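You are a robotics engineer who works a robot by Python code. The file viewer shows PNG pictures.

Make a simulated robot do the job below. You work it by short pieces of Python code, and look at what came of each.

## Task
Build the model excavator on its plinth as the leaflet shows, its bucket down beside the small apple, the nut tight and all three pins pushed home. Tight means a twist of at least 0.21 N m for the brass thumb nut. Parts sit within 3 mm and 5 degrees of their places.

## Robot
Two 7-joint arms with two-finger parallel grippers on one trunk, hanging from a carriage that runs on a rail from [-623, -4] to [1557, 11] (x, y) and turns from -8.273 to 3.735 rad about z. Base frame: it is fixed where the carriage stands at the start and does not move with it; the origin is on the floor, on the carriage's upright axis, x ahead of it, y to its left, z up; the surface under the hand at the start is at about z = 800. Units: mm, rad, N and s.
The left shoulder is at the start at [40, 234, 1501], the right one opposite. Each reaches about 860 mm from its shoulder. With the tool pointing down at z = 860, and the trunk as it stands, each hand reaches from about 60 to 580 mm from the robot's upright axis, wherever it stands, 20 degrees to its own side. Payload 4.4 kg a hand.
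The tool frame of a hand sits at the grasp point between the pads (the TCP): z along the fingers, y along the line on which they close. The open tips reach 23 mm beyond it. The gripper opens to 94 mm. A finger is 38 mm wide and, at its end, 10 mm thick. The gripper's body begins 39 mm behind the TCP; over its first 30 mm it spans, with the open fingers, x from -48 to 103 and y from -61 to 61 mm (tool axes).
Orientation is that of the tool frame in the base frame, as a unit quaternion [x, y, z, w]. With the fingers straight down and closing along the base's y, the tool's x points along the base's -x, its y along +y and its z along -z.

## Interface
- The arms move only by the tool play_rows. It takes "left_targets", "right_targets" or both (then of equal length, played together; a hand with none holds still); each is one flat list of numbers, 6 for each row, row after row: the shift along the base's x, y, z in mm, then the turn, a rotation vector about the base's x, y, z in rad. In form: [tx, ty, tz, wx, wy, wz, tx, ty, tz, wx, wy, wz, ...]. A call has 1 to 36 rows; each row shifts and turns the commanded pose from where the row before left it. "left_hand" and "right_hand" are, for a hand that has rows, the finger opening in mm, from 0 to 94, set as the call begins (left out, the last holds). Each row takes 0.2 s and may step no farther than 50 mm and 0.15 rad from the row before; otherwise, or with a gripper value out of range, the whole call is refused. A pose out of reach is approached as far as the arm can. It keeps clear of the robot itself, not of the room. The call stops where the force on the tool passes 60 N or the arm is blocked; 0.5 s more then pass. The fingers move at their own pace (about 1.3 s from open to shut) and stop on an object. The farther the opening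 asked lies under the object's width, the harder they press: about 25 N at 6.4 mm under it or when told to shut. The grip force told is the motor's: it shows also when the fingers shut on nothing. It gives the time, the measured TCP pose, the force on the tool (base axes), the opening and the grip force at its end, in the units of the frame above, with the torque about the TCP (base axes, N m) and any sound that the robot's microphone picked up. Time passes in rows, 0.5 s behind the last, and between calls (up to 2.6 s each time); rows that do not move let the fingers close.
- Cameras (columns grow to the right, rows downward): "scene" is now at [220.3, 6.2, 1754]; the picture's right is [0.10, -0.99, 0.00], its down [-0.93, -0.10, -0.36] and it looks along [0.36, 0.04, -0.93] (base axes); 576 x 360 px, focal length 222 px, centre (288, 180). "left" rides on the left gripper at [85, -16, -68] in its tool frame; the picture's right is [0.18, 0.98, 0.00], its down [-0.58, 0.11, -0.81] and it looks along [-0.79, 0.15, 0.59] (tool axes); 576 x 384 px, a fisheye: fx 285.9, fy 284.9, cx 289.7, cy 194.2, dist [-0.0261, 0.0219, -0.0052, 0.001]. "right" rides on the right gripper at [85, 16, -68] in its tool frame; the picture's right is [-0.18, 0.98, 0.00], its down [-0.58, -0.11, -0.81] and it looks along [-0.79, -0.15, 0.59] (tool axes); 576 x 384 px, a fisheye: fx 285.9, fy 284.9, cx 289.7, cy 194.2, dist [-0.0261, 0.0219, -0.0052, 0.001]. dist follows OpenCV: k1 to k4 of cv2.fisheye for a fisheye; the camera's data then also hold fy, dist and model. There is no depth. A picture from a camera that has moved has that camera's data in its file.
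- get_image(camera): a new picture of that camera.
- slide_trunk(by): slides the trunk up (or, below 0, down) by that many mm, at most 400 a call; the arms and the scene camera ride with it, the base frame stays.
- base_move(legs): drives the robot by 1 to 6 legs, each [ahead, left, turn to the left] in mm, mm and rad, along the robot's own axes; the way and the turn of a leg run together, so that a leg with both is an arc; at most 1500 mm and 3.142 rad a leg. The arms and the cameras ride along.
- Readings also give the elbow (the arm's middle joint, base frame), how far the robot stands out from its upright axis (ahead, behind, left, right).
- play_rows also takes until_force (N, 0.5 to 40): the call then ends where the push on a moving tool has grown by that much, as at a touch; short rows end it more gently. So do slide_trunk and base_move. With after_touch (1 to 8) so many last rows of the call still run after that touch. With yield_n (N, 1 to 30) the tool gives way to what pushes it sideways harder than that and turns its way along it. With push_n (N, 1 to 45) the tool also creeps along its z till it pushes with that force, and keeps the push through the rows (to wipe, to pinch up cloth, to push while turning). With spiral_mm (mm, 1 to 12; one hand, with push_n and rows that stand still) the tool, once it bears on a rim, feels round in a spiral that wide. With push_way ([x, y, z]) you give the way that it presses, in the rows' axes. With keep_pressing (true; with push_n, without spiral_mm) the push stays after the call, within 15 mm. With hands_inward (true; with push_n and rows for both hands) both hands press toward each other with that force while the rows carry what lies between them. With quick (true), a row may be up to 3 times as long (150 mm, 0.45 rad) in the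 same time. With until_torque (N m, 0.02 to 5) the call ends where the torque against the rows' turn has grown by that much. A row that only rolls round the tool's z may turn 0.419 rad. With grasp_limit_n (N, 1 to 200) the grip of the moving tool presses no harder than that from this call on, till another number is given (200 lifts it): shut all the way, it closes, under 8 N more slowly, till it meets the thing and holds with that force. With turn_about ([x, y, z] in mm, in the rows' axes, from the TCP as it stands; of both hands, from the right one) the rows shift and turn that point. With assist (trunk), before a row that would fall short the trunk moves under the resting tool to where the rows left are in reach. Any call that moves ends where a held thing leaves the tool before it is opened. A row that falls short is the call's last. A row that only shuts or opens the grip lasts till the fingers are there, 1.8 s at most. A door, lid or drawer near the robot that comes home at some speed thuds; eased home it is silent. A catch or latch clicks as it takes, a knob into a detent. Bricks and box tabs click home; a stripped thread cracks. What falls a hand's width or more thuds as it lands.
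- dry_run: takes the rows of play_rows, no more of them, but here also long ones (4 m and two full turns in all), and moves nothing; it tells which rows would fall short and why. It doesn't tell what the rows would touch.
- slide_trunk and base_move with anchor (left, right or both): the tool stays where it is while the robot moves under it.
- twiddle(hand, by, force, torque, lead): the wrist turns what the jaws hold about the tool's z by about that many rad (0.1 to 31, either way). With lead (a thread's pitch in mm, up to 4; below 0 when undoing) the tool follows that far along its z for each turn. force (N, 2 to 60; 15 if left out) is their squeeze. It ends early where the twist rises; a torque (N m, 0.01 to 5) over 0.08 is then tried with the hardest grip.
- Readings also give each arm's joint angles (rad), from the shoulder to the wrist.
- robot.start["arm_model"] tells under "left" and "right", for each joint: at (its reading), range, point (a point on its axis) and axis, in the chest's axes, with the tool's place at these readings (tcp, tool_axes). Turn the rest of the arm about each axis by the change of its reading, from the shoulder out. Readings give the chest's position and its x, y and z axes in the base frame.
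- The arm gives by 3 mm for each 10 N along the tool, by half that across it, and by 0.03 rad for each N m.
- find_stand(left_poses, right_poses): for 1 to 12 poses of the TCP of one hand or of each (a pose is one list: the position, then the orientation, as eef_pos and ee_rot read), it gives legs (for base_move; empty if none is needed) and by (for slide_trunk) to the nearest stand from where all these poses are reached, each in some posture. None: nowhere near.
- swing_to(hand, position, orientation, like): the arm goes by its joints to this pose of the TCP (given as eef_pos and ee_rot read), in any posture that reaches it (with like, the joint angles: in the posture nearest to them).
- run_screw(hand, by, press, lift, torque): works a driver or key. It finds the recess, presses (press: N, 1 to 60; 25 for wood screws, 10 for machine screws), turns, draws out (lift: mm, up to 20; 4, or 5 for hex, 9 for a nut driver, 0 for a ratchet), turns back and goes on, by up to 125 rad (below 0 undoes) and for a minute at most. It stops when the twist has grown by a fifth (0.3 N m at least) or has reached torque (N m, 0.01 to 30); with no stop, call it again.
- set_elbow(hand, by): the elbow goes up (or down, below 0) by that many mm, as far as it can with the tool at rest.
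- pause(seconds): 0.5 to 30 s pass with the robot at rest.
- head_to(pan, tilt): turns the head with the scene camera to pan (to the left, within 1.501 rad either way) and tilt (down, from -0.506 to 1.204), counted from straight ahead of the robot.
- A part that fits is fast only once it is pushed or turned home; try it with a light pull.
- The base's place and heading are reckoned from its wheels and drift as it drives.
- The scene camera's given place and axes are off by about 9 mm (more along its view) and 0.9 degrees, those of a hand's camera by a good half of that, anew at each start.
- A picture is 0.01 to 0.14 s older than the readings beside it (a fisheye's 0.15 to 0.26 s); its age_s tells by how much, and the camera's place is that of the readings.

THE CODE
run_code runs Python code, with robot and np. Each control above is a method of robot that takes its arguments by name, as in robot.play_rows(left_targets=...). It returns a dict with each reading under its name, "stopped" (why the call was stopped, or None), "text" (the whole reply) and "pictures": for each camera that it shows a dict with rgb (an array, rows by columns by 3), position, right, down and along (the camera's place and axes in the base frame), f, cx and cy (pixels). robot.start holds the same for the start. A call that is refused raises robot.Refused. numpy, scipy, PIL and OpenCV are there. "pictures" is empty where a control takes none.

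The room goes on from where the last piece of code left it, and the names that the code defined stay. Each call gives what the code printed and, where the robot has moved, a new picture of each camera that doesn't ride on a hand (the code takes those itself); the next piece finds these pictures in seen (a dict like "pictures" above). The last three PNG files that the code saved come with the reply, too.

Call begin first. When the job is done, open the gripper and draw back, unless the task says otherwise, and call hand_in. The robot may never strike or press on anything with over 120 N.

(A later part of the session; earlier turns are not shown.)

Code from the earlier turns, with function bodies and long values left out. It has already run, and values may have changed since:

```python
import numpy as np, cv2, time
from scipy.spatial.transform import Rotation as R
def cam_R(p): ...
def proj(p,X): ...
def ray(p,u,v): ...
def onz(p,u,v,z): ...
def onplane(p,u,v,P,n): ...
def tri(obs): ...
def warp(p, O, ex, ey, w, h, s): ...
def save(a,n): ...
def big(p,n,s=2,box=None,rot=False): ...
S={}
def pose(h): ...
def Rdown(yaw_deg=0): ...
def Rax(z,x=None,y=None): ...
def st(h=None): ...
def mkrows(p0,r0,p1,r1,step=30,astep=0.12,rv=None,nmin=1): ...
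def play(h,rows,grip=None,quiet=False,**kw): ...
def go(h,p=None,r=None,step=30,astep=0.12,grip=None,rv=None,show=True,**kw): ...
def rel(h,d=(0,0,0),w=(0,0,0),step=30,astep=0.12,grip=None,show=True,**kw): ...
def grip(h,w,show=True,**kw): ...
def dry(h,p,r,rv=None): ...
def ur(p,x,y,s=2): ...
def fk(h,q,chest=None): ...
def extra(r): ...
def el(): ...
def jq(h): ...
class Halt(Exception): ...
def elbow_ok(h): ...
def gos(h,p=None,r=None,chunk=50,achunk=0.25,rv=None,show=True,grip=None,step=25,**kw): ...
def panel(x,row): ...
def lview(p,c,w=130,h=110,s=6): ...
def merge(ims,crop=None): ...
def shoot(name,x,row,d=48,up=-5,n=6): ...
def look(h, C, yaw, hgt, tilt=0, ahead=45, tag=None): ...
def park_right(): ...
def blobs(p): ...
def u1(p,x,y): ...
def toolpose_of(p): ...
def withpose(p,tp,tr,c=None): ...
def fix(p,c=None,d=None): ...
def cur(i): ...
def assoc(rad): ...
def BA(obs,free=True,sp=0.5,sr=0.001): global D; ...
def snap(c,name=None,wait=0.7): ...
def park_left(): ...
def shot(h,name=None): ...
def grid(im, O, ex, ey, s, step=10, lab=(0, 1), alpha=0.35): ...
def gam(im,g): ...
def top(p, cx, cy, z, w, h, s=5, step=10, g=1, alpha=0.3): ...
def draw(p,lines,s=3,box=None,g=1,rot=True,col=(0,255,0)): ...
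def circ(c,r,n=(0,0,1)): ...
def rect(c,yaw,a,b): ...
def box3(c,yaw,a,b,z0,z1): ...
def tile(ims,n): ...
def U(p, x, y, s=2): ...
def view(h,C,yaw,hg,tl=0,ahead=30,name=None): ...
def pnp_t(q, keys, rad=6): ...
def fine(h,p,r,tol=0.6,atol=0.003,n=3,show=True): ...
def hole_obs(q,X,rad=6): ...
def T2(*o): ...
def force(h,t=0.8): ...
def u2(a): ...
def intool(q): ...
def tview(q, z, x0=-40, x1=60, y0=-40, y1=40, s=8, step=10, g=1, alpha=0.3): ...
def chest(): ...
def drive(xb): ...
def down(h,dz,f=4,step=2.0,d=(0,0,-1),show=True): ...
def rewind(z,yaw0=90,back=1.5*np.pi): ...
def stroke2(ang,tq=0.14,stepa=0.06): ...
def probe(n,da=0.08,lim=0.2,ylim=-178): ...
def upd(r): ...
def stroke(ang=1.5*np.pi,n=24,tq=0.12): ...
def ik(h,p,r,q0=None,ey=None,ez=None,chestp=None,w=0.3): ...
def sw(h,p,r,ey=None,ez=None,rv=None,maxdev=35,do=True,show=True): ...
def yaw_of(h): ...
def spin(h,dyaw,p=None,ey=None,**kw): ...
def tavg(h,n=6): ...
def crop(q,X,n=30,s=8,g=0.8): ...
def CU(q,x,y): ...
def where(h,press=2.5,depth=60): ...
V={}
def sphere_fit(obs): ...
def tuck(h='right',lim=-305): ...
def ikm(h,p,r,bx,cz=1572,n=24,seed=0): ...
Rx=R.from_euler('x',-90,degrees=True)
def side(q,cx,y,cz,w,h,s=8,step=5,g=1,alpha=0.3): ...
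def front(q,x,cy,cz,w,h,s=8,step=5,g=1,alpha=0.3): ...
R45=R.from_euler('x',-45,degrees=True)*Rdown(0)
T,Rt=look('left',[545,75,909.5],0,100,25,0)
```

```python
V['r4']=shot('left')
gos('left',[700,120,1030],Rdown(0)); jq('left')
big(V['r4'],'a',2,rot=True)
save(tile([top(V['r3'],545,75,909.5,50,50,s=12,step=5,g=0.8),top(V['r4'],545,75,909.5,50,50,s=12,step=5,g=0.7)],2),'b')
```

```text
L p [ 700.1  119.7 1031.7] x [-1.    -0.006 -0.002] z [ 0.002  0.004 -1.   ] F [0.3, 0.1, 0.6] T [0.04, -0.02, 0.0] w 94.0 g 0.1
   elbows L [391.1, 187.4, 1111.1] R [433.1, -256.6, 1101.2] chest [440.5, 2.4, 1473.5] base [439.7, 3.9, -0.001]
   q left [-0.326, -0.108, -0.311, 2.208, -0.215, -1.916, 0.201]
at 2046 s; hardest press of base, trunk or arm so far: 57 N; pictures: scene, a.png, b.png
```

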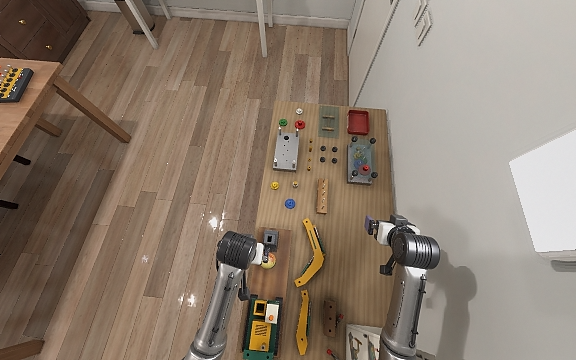

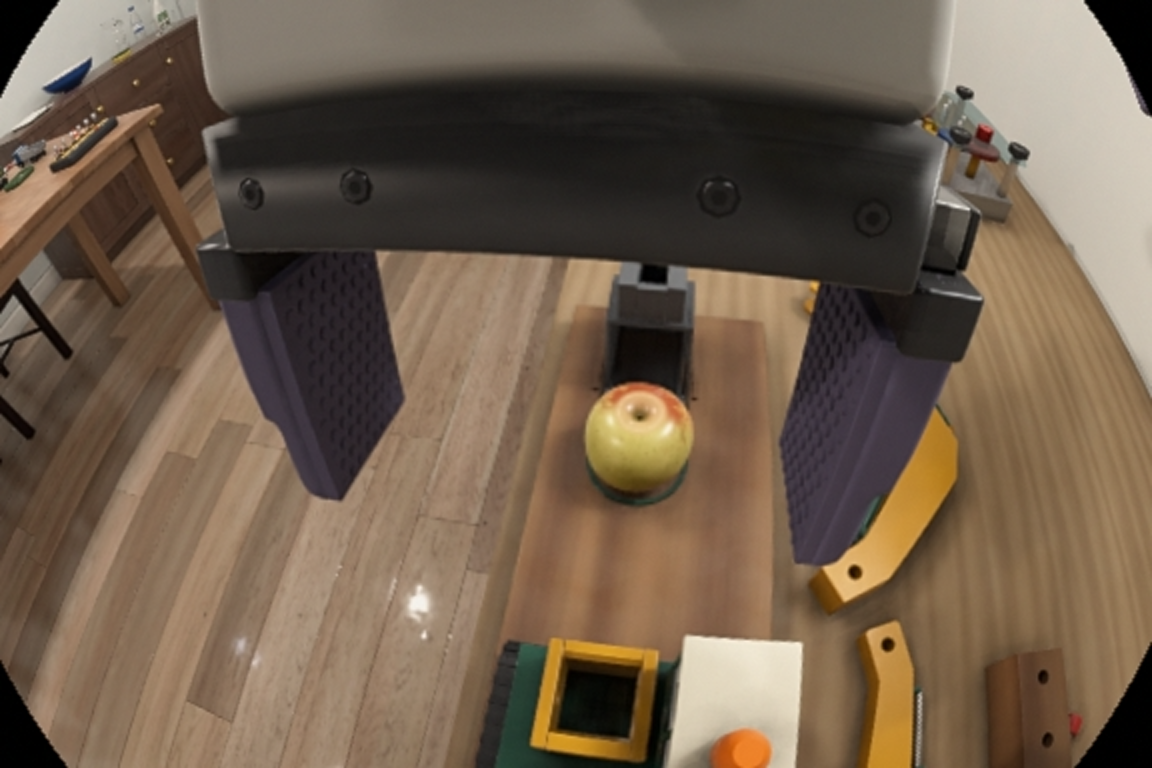

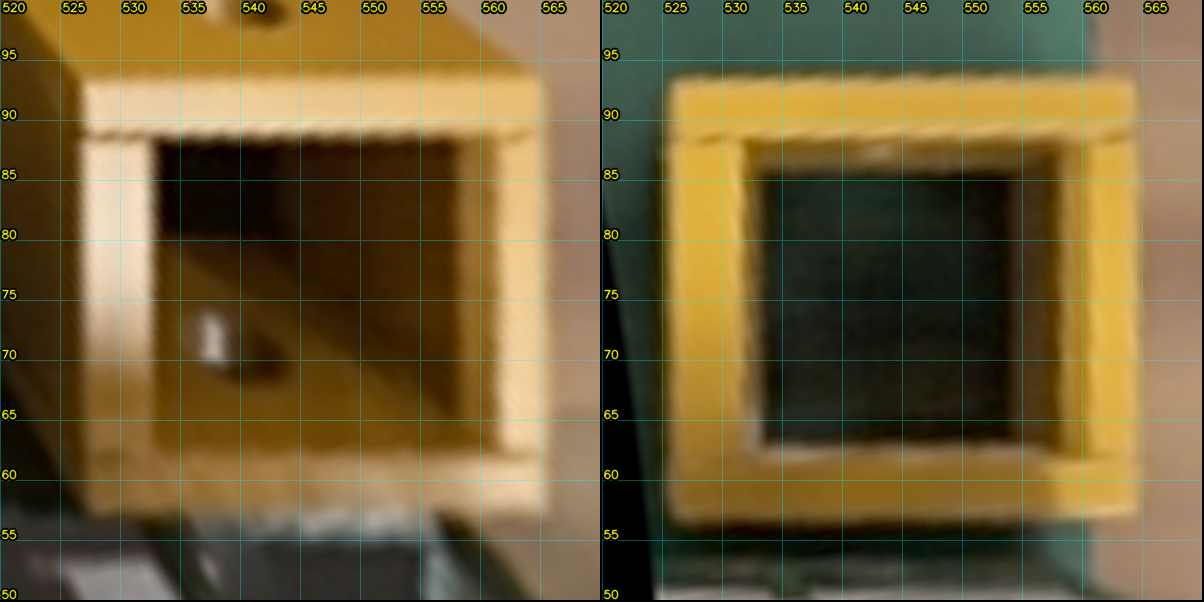

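```python
drive(500)
gos('left',[740,0,990],Rdown(0),show=False)
gos('left',[690,-45,960],R.from_euler('y',10,degrees=True)*Rdown(0)); jq('left')
V['d1']=shot('left')
gos('left',[769.7,-106.6,930],Rdown(22.6),grip=62); jq('left')
V['d2']=shot('left')
big(V['d1'],'a',2,rot=True); big(V['d2'],'b',2,rot=True)
```

```text
elbows L [450.6, 190.3, 1113.7] R [491.2, -258.6, 1101.1] chest [500.0, 4.0, 1472.3] base [495.0, 5.4, -0.006]
L p [687.9 -46.  958.1] x [-0.986  0.002  0.169] z [-0.169  0.002 -0.986] F [0.4, -0.7, 0.2] T [0.01, 0.0, -0.02] w 94.0 g 0.0
   elbows L [458.6, 156.2, 1113.8] R [491.7, -257.3, 1099.2] chest [500.2, 4.0, 1472.6] base [495.2, 5.5, -0.006]
   q left [-0.291, -0.166, -0.709, 1.794, -0.211, -1.808, 0.654]
L p [ 769.4 -106.3  930.2] x [-0.924 -0.382  0.001] z [ 0.001 -0.006 -1.   ] F [-0.2, 0.7, -0.3] T [-0.02, -0.01, -0.01] w 61.9 g 0.2
   elbows L [568.1, 152.7, 1107.5] R [492.0, -258.9, 1103.1] chest [500.4, 4.8, 1474.8] base [495.2, 5.4, -0.006]
   q left [0.024, -0.164, -0.895, 1.475, -0.08, -1.613, 1.297]
at 2056 s; hardest press of base, trunk or arm so far: 57 N; pictures: scene, a.png, b.png
```

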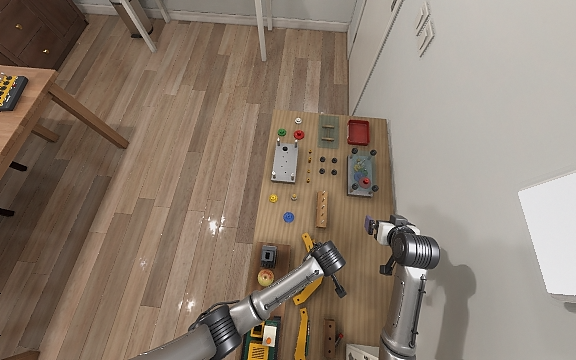

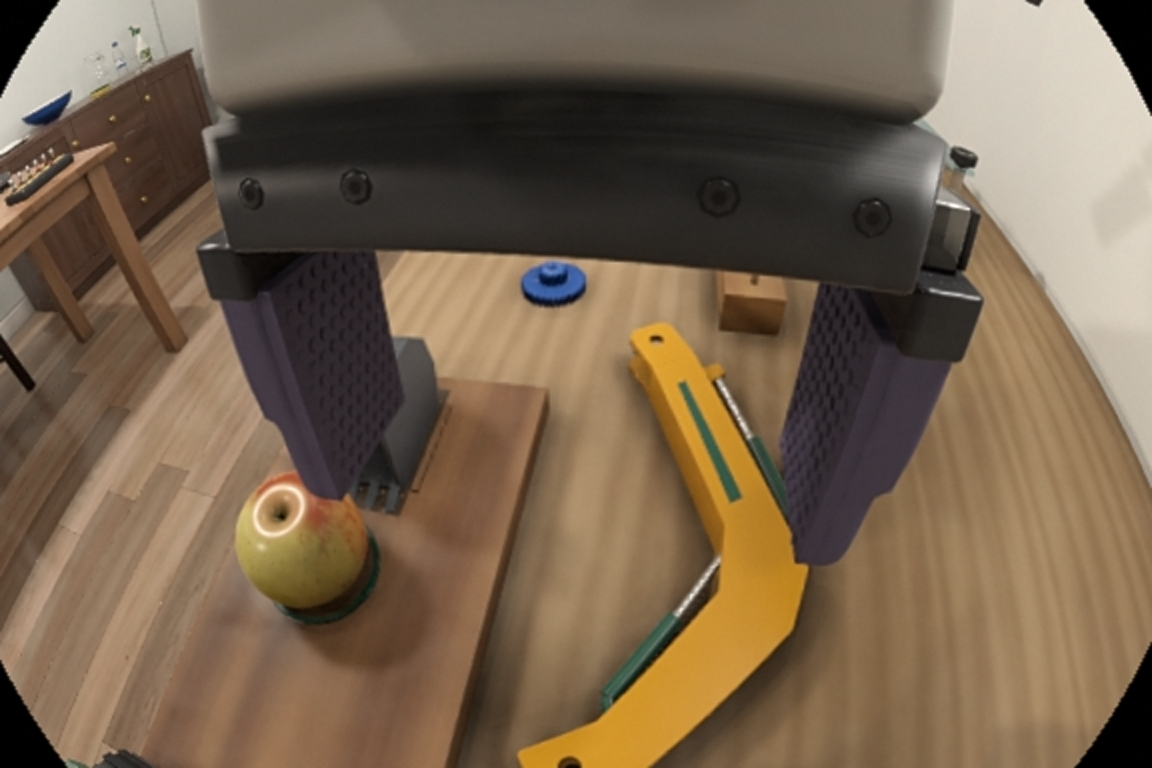

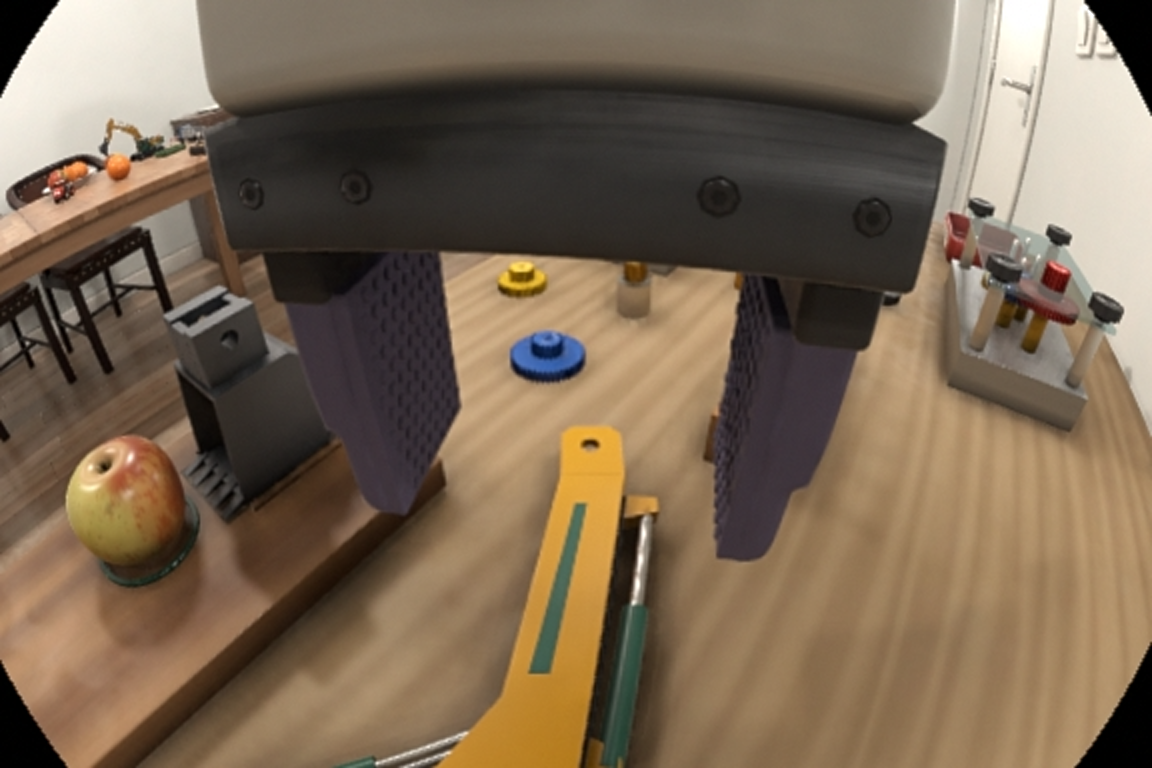

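```python
Rg=Rdown(22.6)
go('left',[769.7,-106.6,860],Rg,step=12,show=False,until_force=5)
q=fine('left',[769.7,-106.6,852],Rg,n=2); V['d3']=q; el(); jq('left')
print('fork',onz(*U(V['d1'],656,339),824.5).round(1),onz(*U(V['d2'],590,444),824.5).round(1),'foot corner',onz(*U(V['d1'],517,753),824.5).round(1))
save(tile([top(V['d1'],760,-105,824.5,70,60,s=8,step=10),top(V['d2'],760,-105,824.5,70,60,s=8,step=10),top(q,760,-105,824.5,70,60,s=8,step=10),top(V['c2'],760,-105,824.5,70,60,s=8,step=10)],2),'a')
save(tview(q,q['tp'][2]-824.5,-70,50,-40,40,s=8,step=10,g=0.8),'b')
```

```text
fine 2 off [ 0.2  0.3 -0.5] [-0.5 -0.6  1.9] F [-1.0, -0.3, 0.4]
   elbows L [597.2, 152.8, 1109.8] R [488.5, -259.4, 1102.4] chest [499.8, 4.1, 1473.4] base [495.2, 5.4, -0.006]
   q left [0.106, -0.157, -0.974, 1.178, 0.002, -1.367, 1.384]
fork [857.9 -58.6 824.5] [858.7 -58.  824.5] foot corner [633.6 -30.  824.5]
at 2062 s; hardest press of base, trunk or arm so far: 57 N; pictures: scene, a.png, b.png
```

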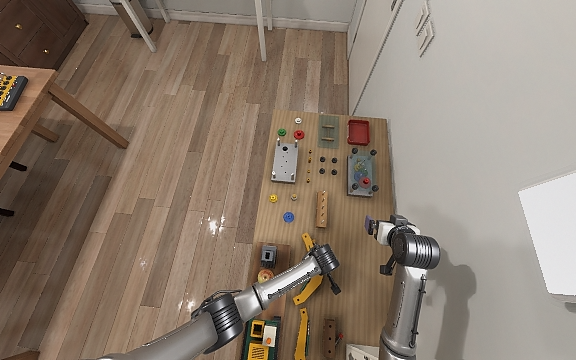

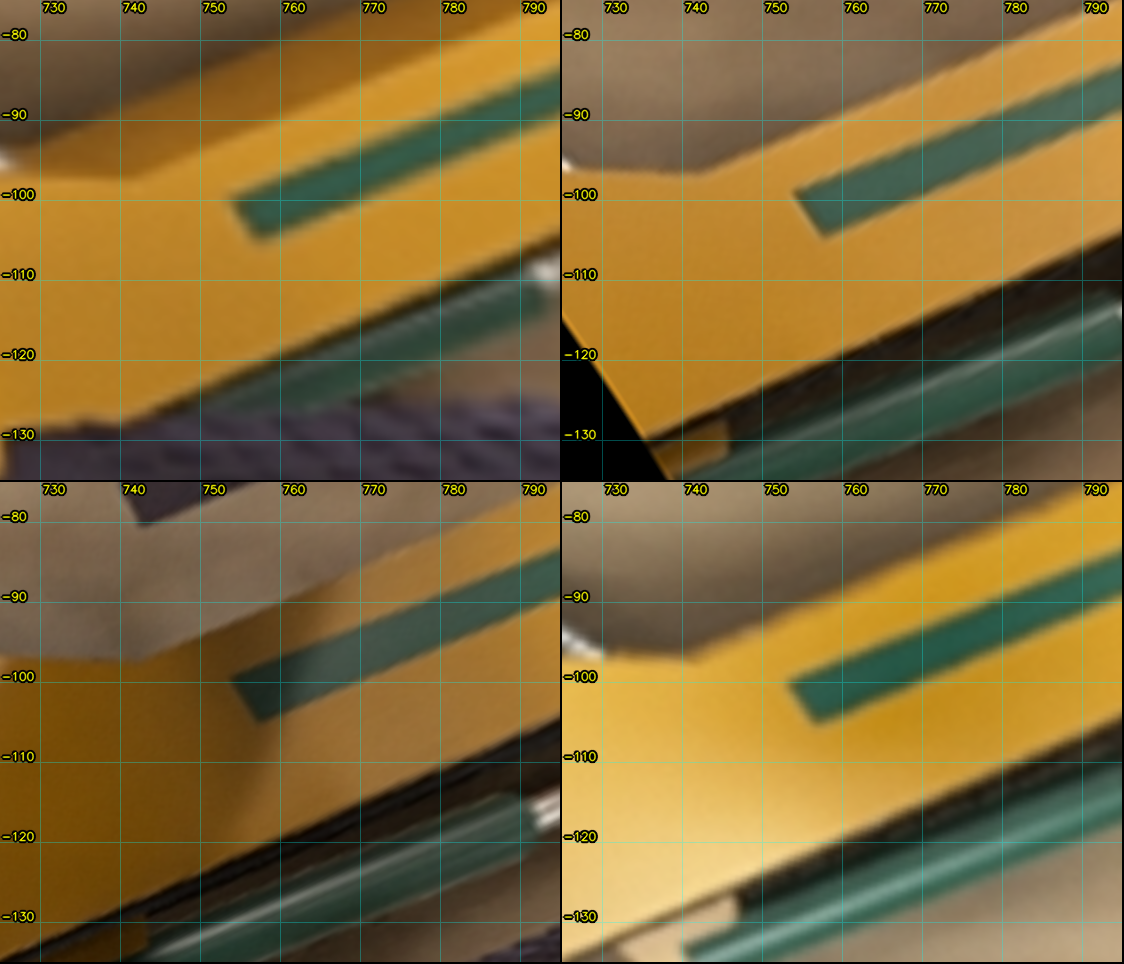

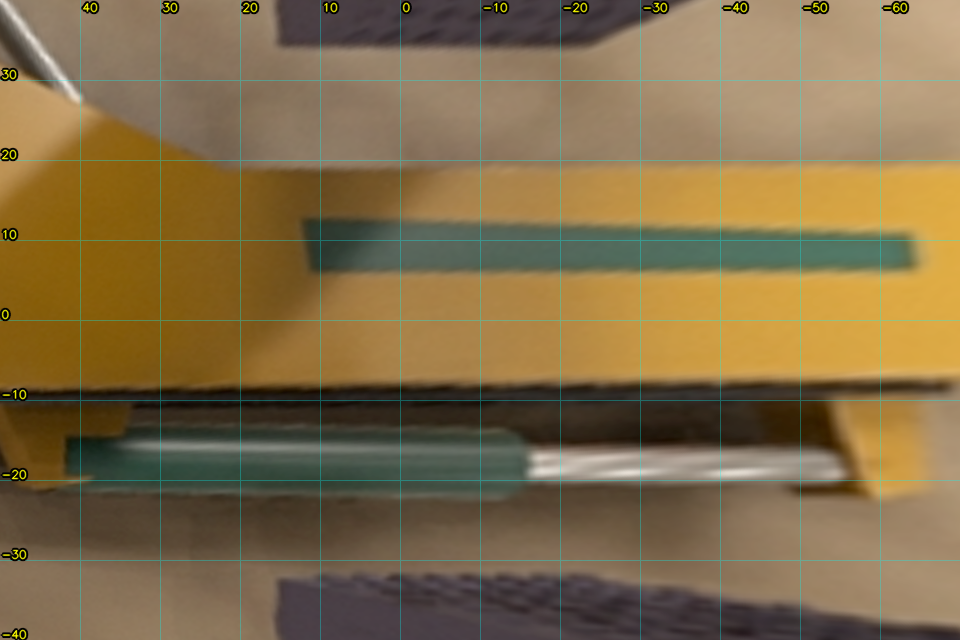

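```python
Pg=q['tp']+q['tr'].apply([0,-1.7,0]); Pg[2]=838
go('left',Pg,Rg,step=6,show=False)
q=fine('left',Pg,Rg,n=3)
down('left',q['tp'][2]-826,f=3)
grip('left',0,grasp_limit_n=200); print(force('left'))
g0=shot('left'); print(g0['tp'],g0['tr'].as_matrix().round(4))
rel('left',[0,0,12],step=3); print(tavg('left',3))
g1=shot('left')
zt=g0['tp'][2]-824.5
save(tile([tview(g0,zt,-70,50,-30,30,s=9,step=10,g=0.7),tview(g1,zt,-70,50,-30,30,s=9,step=10,g=0.7)],1),'a')
save(top(g0,760,-105,824.5,70,60,s=8,step=10),'b')
```

```text
fine 3 off [ 0.2 -0.1  0.6] [ 0.6 -0.1  0.5] F [0.2, 0.6, 0.1]
  down free [771.0, -108.6, 825.8] F [-0.2 -0.6 -0.7] T [-0.01  0.    0.02] w 61.9  
L p [ 771.  -108.5  825.2] x [-0.923 -0.384 -0.   ] z [ 0.  0. -1.] F [-0.1, -0.1, -0.6] T [-0.04, 0.01, 0.0] w 41.7 g 24.6
(array([-0.2, -1.2,  1.4]), array([ 0.04, -0.19,  0.  ]))
[ 770.744 -108.841  825.395] [[-0.923 -0.385  0.001]
 [-0.385  0.923  0.   ]
 [-0.001 -0.    -1.   ]]
L p [ 769.2 -106.8  837.8] x [-0.923 -0.384 -0.   ] z [ 0.  0. -1.] F [-0.5, -0.4, -0.7] T [-0.01, -0.04, 0.01] w 41.7 g 24.5
(array([-1.   , -0.133, -0.567]), array([-0.03 , -0.033,  0.02 ]), array([0.022, 0.012, 0.   ]))
at 2076 s; hardest press of base, trunk or arm so far: 57 N; pictures: scene, a.png, b.png
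```

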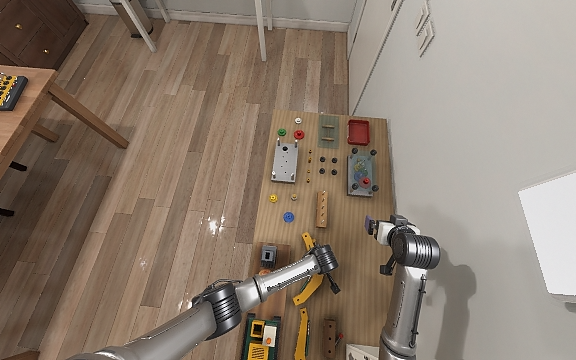

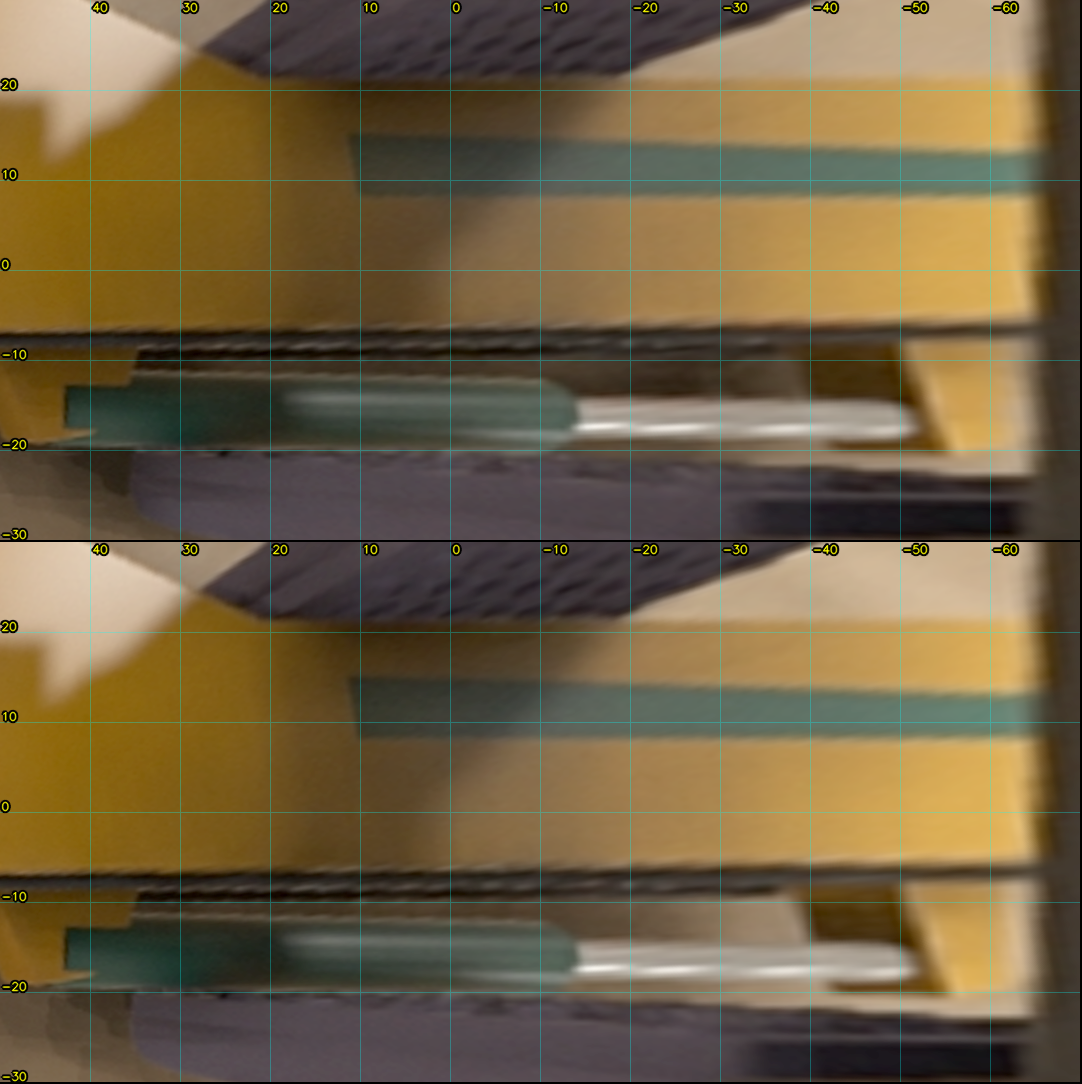

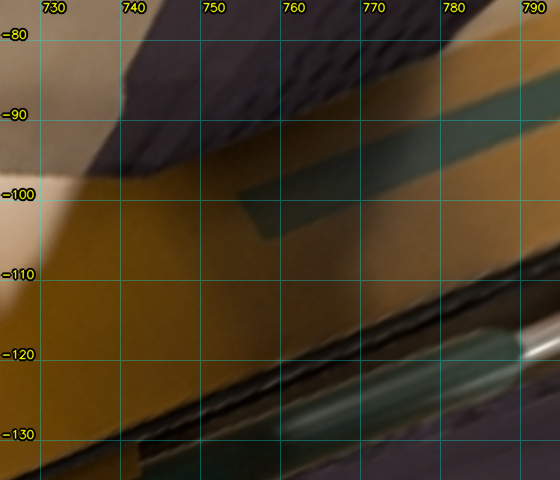

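```python
Rm_tab=R.from_matrix(np.array([u2(32.6),[0,0,1],u2(32.6-90)]).T)
BH=g0['tr'].inv().apply(np.array([631.9,-49.3,812.2])-g0['tp']); BR=g0['tr'].inv()*Rm_tab
print(BH, BR.as_euler('xyz',degrees=True))
def boom_pose(hole,rv=(0,0,0.002)):
    Rt=R.from_rotvec(rv)*BR.inv(); return np.array(hole,float)-Rt.apply(BH),Rt
Pf,Rf=boom_pose([545.3,75.3,897.3]); print(Pf,Rf.as_matrix().round(3))
go('left',[770,-107,930],g0['tr'],step=12,show=False)
gos('left',[790,-60,990],g0['tr'],show=False,step=15)
gos('left',[810,40,1020],Rdown(5),step=15); jq('left')
Rmid=R.from_rotvec(0.5*(Rf*Rdown(5).inv()).as_rotvec())*Rdown(5)
gos('left',[790,90,1070],Rmid,step=15,achunk=0.2); jq('left')
gos('left',[760,110,1100],Rf,step=15,achunk=0.2); jq('left')
g2=shot('left')
save(tile([tview(g0,zt,-70,50,-30,30,s=9,step=10,g=0.7),tview(g2,zt,-70,50,-30,30,s=9,step=10,g=0.7)],1),'a')
```

```text
[105.18  108.453  13.114] [-89.989  -0.039 170.069]
[ 630.164   88.664 1022.265] [[-0.985  0.172  0.003]
 [-0.003  0.    -1.   ]
 [-0.172 -0.985  0.   ]]
L p [ 810.    40.5 1022.8] x [-0.996 -0.088 -0.004] z [ 0.004 -0.004 -1.   ] F [-0.3, -0.6, -0.4] T [-0.03, -0.07, 0.0] w 41.7 g 24.9
   elbows L [645.0, 317.8, 1121.7] R [492.2, -258.4, 1103.1] chest [499.8, 4.1, 1473.4] base [495.2, 5.4, -0.006]
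   q left [0.241, 0.284, -0.977, 1.972, 0.368, -1.848, 1.161]
L p [ 791.    90.6 1069.1] x [-0.997 -0.01  -0.072] z [ 0.058 -0.705 -0.707] F [-0.2, -0.6, -1.3] T [-0.02, 0.02, 0.0] w 41.7 g 25.1
   elbows L [556.1, 441.9, 1162.9] R [490.3, -260.6, 1104.8] chest [499.9, 4.1, 1474.0] base [495.2, 5.4, -0.006]
   q left [-0.024, 0.632, -0.663, 2.194, 0.955, -1.103, 0.766]
L p [ 759.3  109.2 1098.2] x [-0.986  0.004 -0.168] z [-0.004 -1.    -0.002] F [0.5, 0.0, -1.1] T [0.0, -0.04, 0.0] w 41.7 g 24.9
   elbows L [488.4, 438.8, 1162.0] R [490.3, -260.6, 1104.8] chest [499.8, 4.2, 1474.0] base [495.2, 5.4, -0.006]
   q left [-0.262, 0.609, -0.443, 1.991, 2.04, -0.979, -0.295]
at 2091 s; hardest press of base, trunk or arm so far: 57 N; pictures: scene, a.png
```

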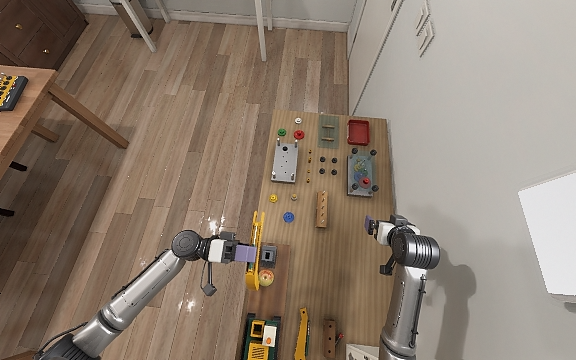

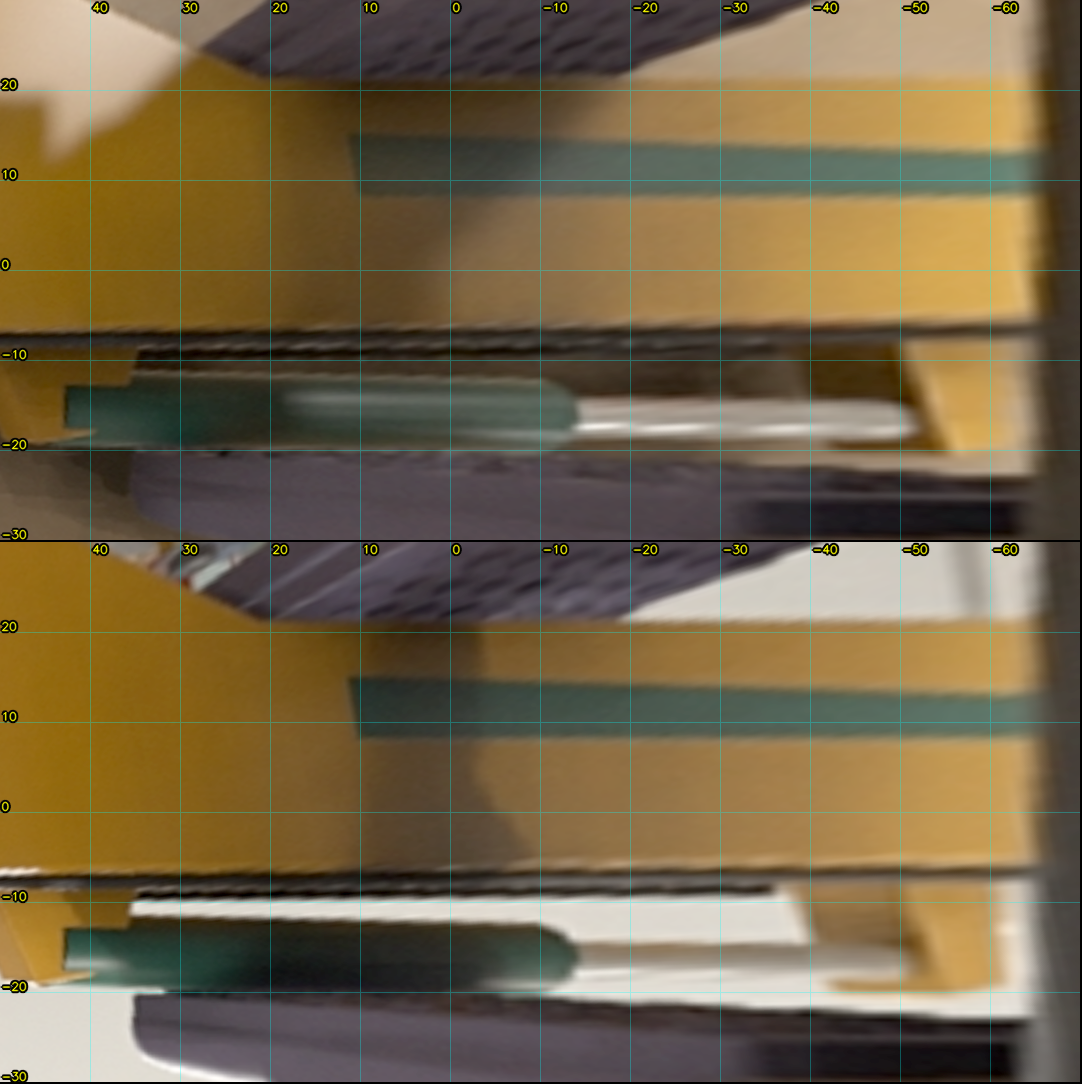

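```python
drive(420)
def boom_now():
    p,r=pose('left'); return p+r.apply(BH),(r*BR)
P,Rt=boom_pose([560,80,897.3+75]); gos('left',P,Rt,step=10,show=False)
P,Rt=boom_pose([545.0,75.3,897.3+45]); gos('left',P,Rt,step=6,until_force=4); jq('left')
gos('right',[720,-160,1020],Rdown(0),show=False); el(); jq('right')
spin('right',75,ey=-240,maxdev=45); spin('right',75,ey=-240,maxdev=45); jq('right')
q=shot('right'); big(q,'a',2,rot=True)
```

```text
elbows L [408.1, 438.8, 1161.0] R [410.8, -259.3, 1101.8] chest [419.2, 2.8, 1473.4] base [414.7, 3.5, 0.002]
L p [ 630.2   89.  1067. ] x [-0.985 -0.006 -0.172] z [ 0.006 -1.     0.002] F [-0.1, -0.5, -0.9] T [0.02, -0.05, -0.01] w 41.7 g 24.4
   elbows L [368.1, 427.8, 1161.5] R [410.8, -259.3, 1101.8] chest [419.1, 2.8, 1473.4] base [414.5, 3.5, 0.002]
   q left [-0.372, 0.562, -0.476, 1.969, 2.002, -0.963, -0.421]
R p [ 780.3 -249.5 1057.4] x [-0.922 -0.003 -0.388] z [ 0.388 -0.005 -0.922] F [0.3, 0.2, -0.5] T [-0.01, -0.01, -0.01] w 93.7 g 0.1
   elbows L [368.1, 427.8, 1161.5] R [407.2, -242.1, 1101.2] chest [419.0, 2.7, 1473.4] base [414.5, 3.5, 0.002]
   q right [-0.22, 0.028, 0.035, 2.213, 0.04, -1.595, -0.017]
Traceback (most recent call last):
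  File "code180", line 6, in <module>
    gos('right',[720,-160,1020],Rdown(0),show=False); el(); jq('right')
    ~~~^^^^^^^^^^^^^^^^^^^^^^^^^^^^^^^^^^^^^^^^^^^^^
Halt: elbow
at 2097 s; hardest press of base, trunk or arm so far: 57 N; pictures: scene
```

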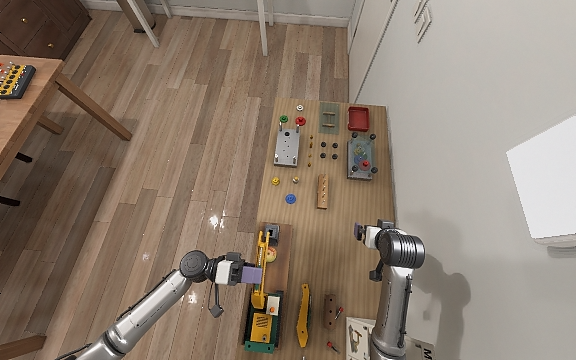

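```python
def elbow_ok(h):
    e=np.array(S[h+'_elbow'])
    if e[1]<-345: return False
    if -400<e[0]<640:
        a=np.array([-235,800.]); b=np.array([-385,1080.]); t=np.clip((e[1:]-a)@(b-a)/((b-a)@(b-a)),0,1)
        if np.linalg.norm(e[1:]-(a+t*(b-a)))<100: return False
    if e[2]<1050 and e[1]<200: return False
    return True
def tuck(h='right',lim=None):
    if lim is None: lim=-305 if chest()[2]>1550 else -275
    if h=='right' and pose(h)[0][2]>900:
        for i in range(3):
            if S[h+'_elbow'][1]<lim or (i>0 and S[h+'_elbow'][1]<lim+45):
                sw(h,None,None,ey=S[h+'_elbow'][1]+40,show=False,maxdev=22)
gos('right',[730,-160,1000],Rdown(0),show=False); el(); jq('right')
spin('right',75,ey=-230,maxdev=45); spin('right',75,ey=-230,maxdev=45); jq('right')
q=shot('right'); big(q,'a',2,rot=True)
```

```text
elbows L [368.1, 427.8, 1161.5] R [410.0, -186.4, 1101.1] chest [419.1, 2.7, 1473.4] base [414.5, 3.5, 0.002]
   q right [-0.211, -0.099, -0.141, 2.044, -0.134, -1.848, 0.077]
  sw q [-0.19  0.02 -0.23  2.05 -0.03 -1.86 -1.09] elbow [ 417. -230. 1100.] err 0.0 0.0 dev 1.0 sink 0.0 min ey -230.0
R p [ 730.4 -160.  1000.8] x [-0.258 -0.966  0.001] z [ 0.001 -0.002 -1.   ] F [-0.1, -0.1, -0.1] T [-0.02, -0.01, 0.01] w 93.7 g 0.1
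   elbows L [368.1, 427.8, 1161.5] R [418.6, -239.0, 1101.2] chest [419.0, 2.7, 1472.9] base [414.5, 3.5, 0.002]
  sw q [-0.19  0.02 -0.23  2.05 -0.03 -1.86 -2.4 ] elbow [ 417. -231. 1099.] err 0.0 0.0 dev 0.0 sink 0.0 min ey -240.0
R p [ 730.1 -159.   999.1] x [ 0.868 -0.497  0.   ] z [ 0. -0. -1.] F [-0.8, 0.4, -1.1] T [-0.01, 0.03, 0.03] w 93.7 g 0.1
   elbows L [368.1, 427.8, 1161.5] R [417.7, -224.9, 1100.6] chest [419.0, 2.8, 1473.1] base [414.5, 3.5, 0.002]
   q right [-0.194, 0.005, -0.222, 2.049, -0.038, -1.861, -2.414]
at 2104 s; hardest press of base, trunk or arm so far: 57 N; pictures: scene, a.png
```

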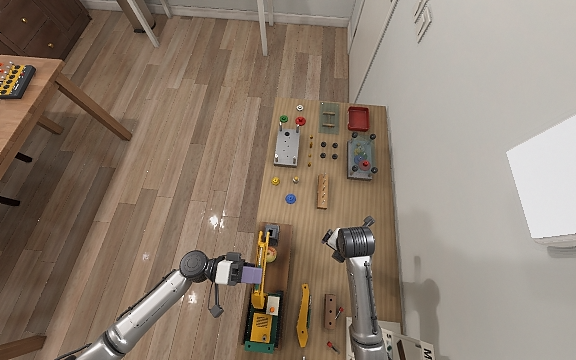

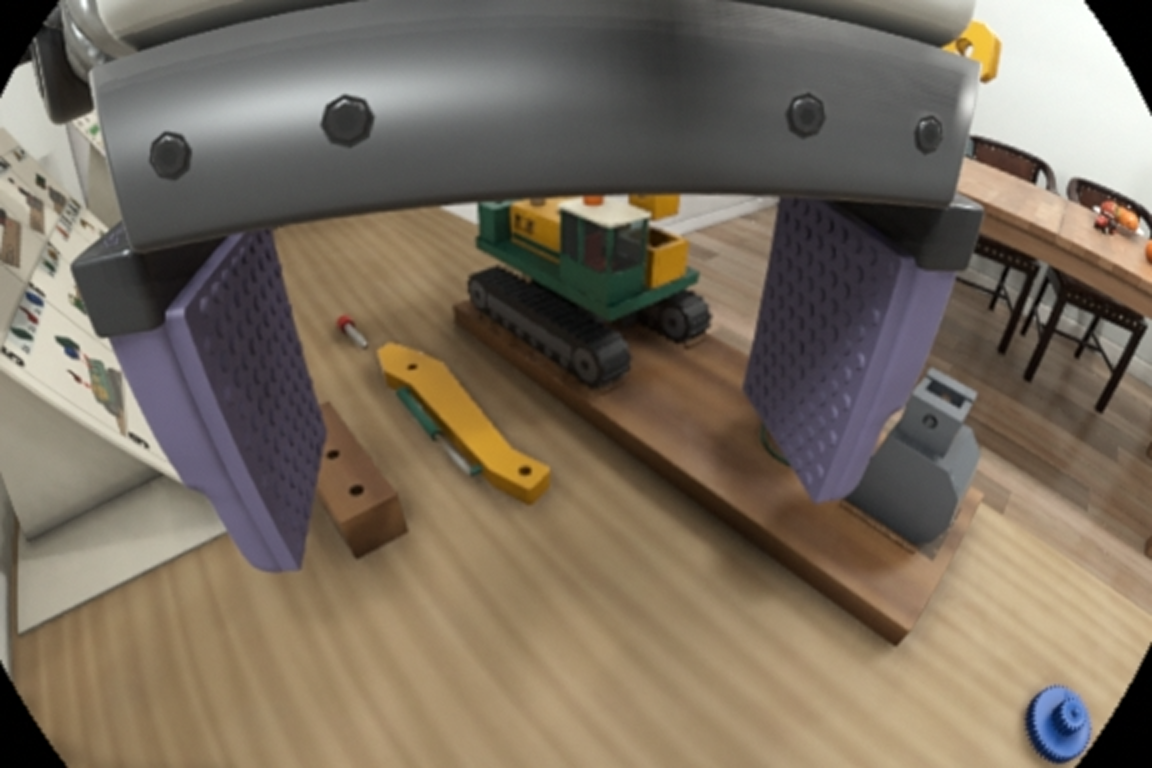

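```python
def Rtilt(yaw,tl):
    Rt=Rdown(yaw); return R.from_rotvec(Rt.as_matrix()[:,1]*np.radians(tl))*Rt
gos('right',[690,-80,960],Rtilt(150,-20),grip=64,show=False)
gos('right',[650,-15,935],Rtilt(152,-22),step=10,until_force=4); jq('right')
P,Rt=boom_pose([545.0,75.3,897.3+33]); go('left',P,Rt,step=4,until_force=2.5,show=False)
ql=fine('left',P,Rt,n=3); print(boom_now()[0])
q=shot('right'); V['o1']=q
def footlines(hole,Rm=R.identity()):
    o=np.array([[-10.9,-15.1],[12.8,-15.1],[12.8,15],[-13.6,15],[-10.9,-15.1]])
    L=[np.array([hole+Rm.apply([a,y,b]) for a,b in o]) for y in (-12.2,12.2)]
    return L+[np.array([L[0][i],L[1][i]]) for i in range(3)]+[circ(hole+Rm.apply([0,-12.2,0]),4.2,(0,1,0))]
brk=box3([545.5,75.2],0,39,36.5,882,909.5)
hn,Rn=boom_now()
big(q,'a',2,rot=True)
bx=tuple(int(v) for v in np.r_[proj(q,[545,75,915])-[45,45],proj(q,[545,75,915])+[45,45]])
save(tile([draw(q,[],8,bx,0.8),draw(q,footlines(hn,Rn)+brk,8,bx,0.8)],2),'b')
```

```text
R p [648.7 -15.9 935.3] x [ 0.817 -0.435 -0.377] z [-0.331  0.18  -0.926] F [0.6, 0.0, 0.1] T [0.05, -0.02, 0.0] w 63.6 g 0.1
   elbows L [368.1, 427.8, 1161.5] R [400.6, -163.7, 1107.5] chest [419.1, 2.7, 1473.7] base [414.5, 3.5, 0.002]
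   q right [-0.243, -0.154, -0.393, 1.761, 0.065, -1.841, -2.262]
  fine 3 off [ 1.4  0.4 -0.9] [ 3.4 -2.6  1.2] F [0.6, 0.2, -1.0]
[546.521  76.715 929.292]
at 2117 s; hardest press of base, trunk or arm so far: 57 N; pictures: scene, a.png, b.png
```

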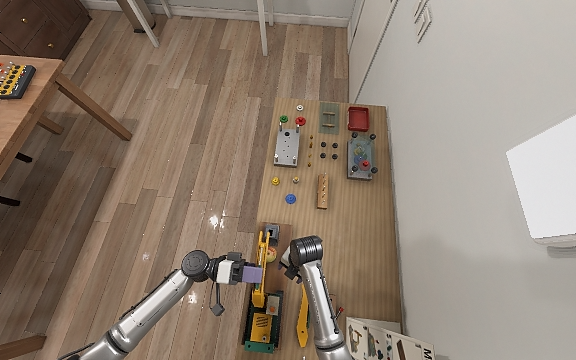

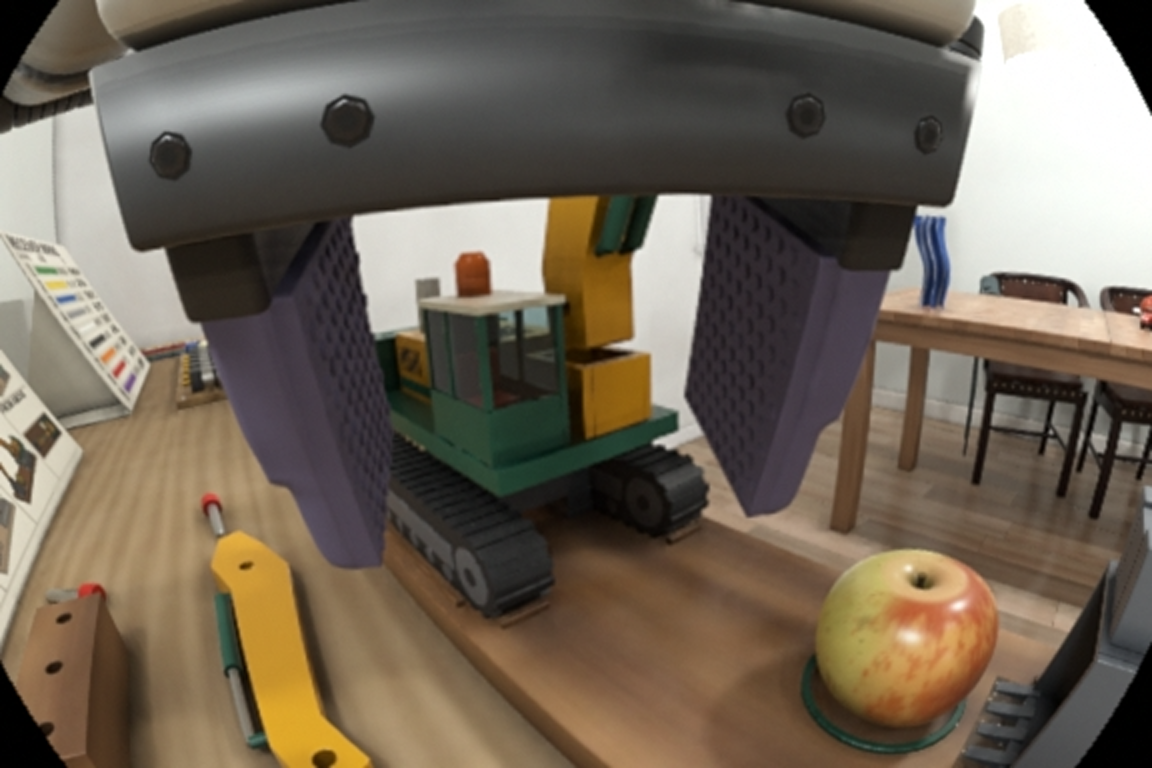

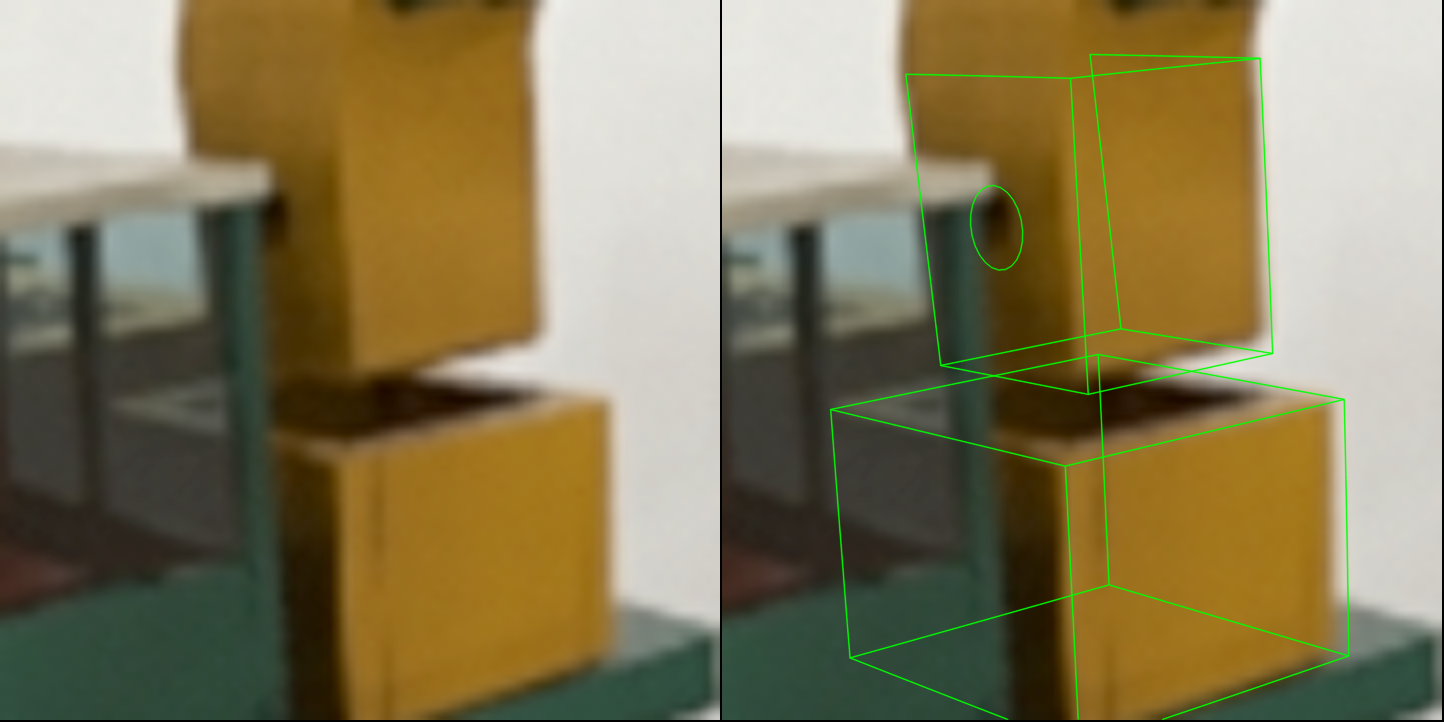

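```python
def boom_avg(n=3):
    ps=[];rs=[]
    for i in range(n):
        upd(robot.pause(seconds=0.5)); p,r=boom_now(); ps.append(p); rs.append(r.as_rotvec())
    return np.mean(ps,0).round(1),np.degrees(np.mean(rs,0)).round(2)
print(boom_avg())
h,_=boom_avg(1)
rel('left',[545.0-h[0],75.3-h[1],-2],show=False); print(boom_avg())
s=down('left',14,f=2.5,step=1); print(boom_avg(2))
q=shot('right'); hn,Rn=boom_now()
save(tile([draw(q,[],8,bx,0.8),draw(q,footlines(hn,Rn)+brk,8,bx,0.8)],2),'b')
```

```text
(array([546.5,  76.7, 929.3]), array([ 0.24, -0.13,  0.14]))
(array([544.4,  75.9, 928.3]), array([ 0.24, -0.13,  0.14]))
  down STOP [628.7, 87.7, 1049.4] F [ 0.2  0.1 -0.4] T [-0.02 -0.02  0.  ] w 41.7  
(array([544.1,  74.8, 924.2]), array([ 0.24, -0.13,  0.14]))
at 2125 s; hardest press of base, trunk or arm so far: 57 N; pictures: scene, b.png
```

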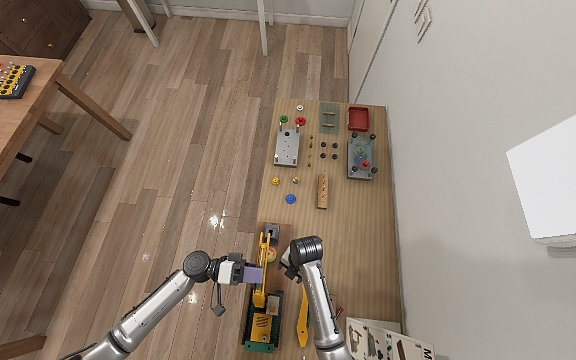

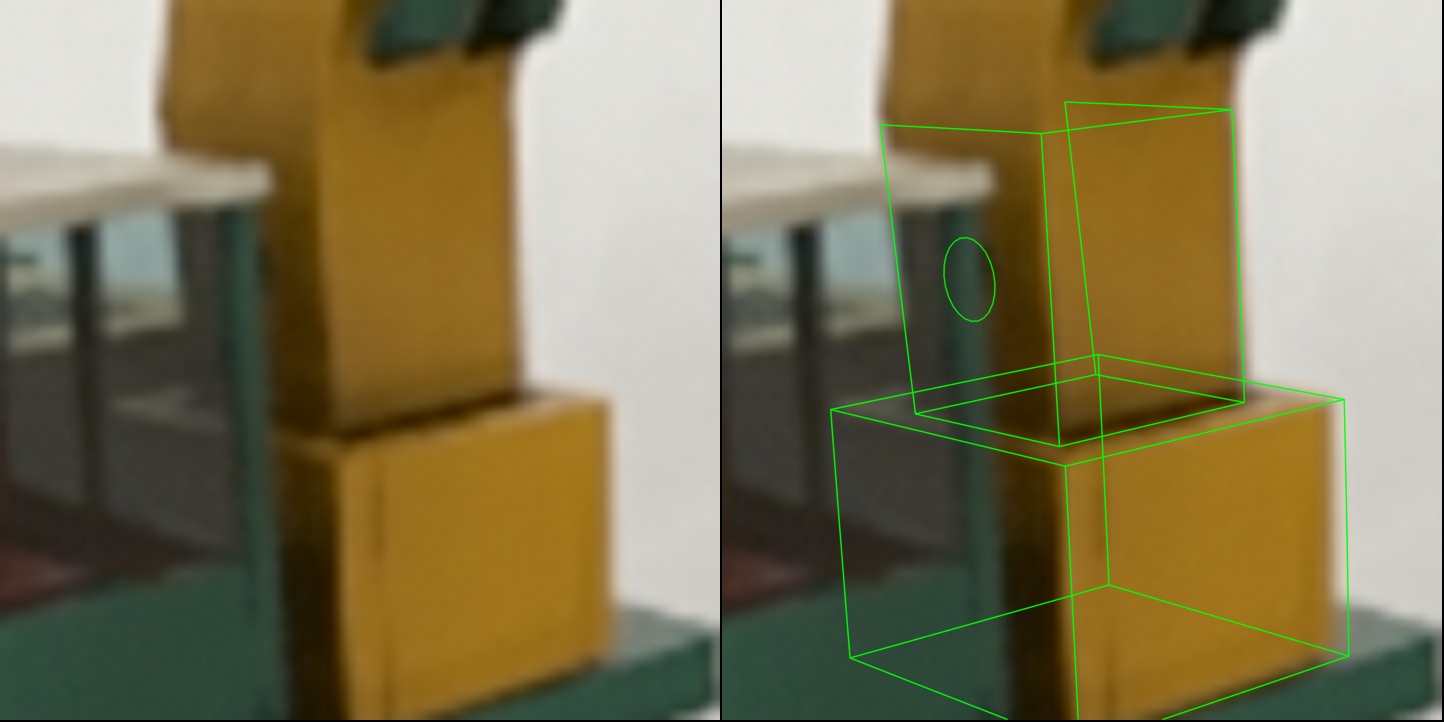

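```python
rel('left',[0,0,1.5],show=False); Fa,Ta,_=tavg('left',5); print(boom_avg(1))
rel('left',[0,0,-3.5],step=1,show=False); Fb,Tb,_=tavg('left',5); print(boom_avg(1))
dF=Fb-Fa; dT=(Tb-Ta)*1000; p,_=pose('left'); dz=909.5-p[2]
# T = r x F
x=(dz*dF[0]-dT[1])/dF[2]; y=(dT[0]+dz*dF[1])/dF[2]
print(dF.round(2),dT.round(0),'contact',p[0]+x,p[1]+y)
rel('left',[0,0,3.5],show=False); print(boom_avg(1))
```

```text
(array([544.7,  75.6, 925.3]), array([ 0.24, -0.13,  0.14]))
(array([543.4,  74.1, 922.8]), array([ 0.24, -0.13,  0.14]))
[ 0.24 -0.52 -0.06] [-14.   8.  -6.] contact 1315.333333333333 -879.9999999999991
(array([543.8,  76.4, 926.6]), array([ 0.24, -0.13,  0.14]))
at 2135 s; hardest press of base, trunk or arm so far: 57 N; pictures: scene
```

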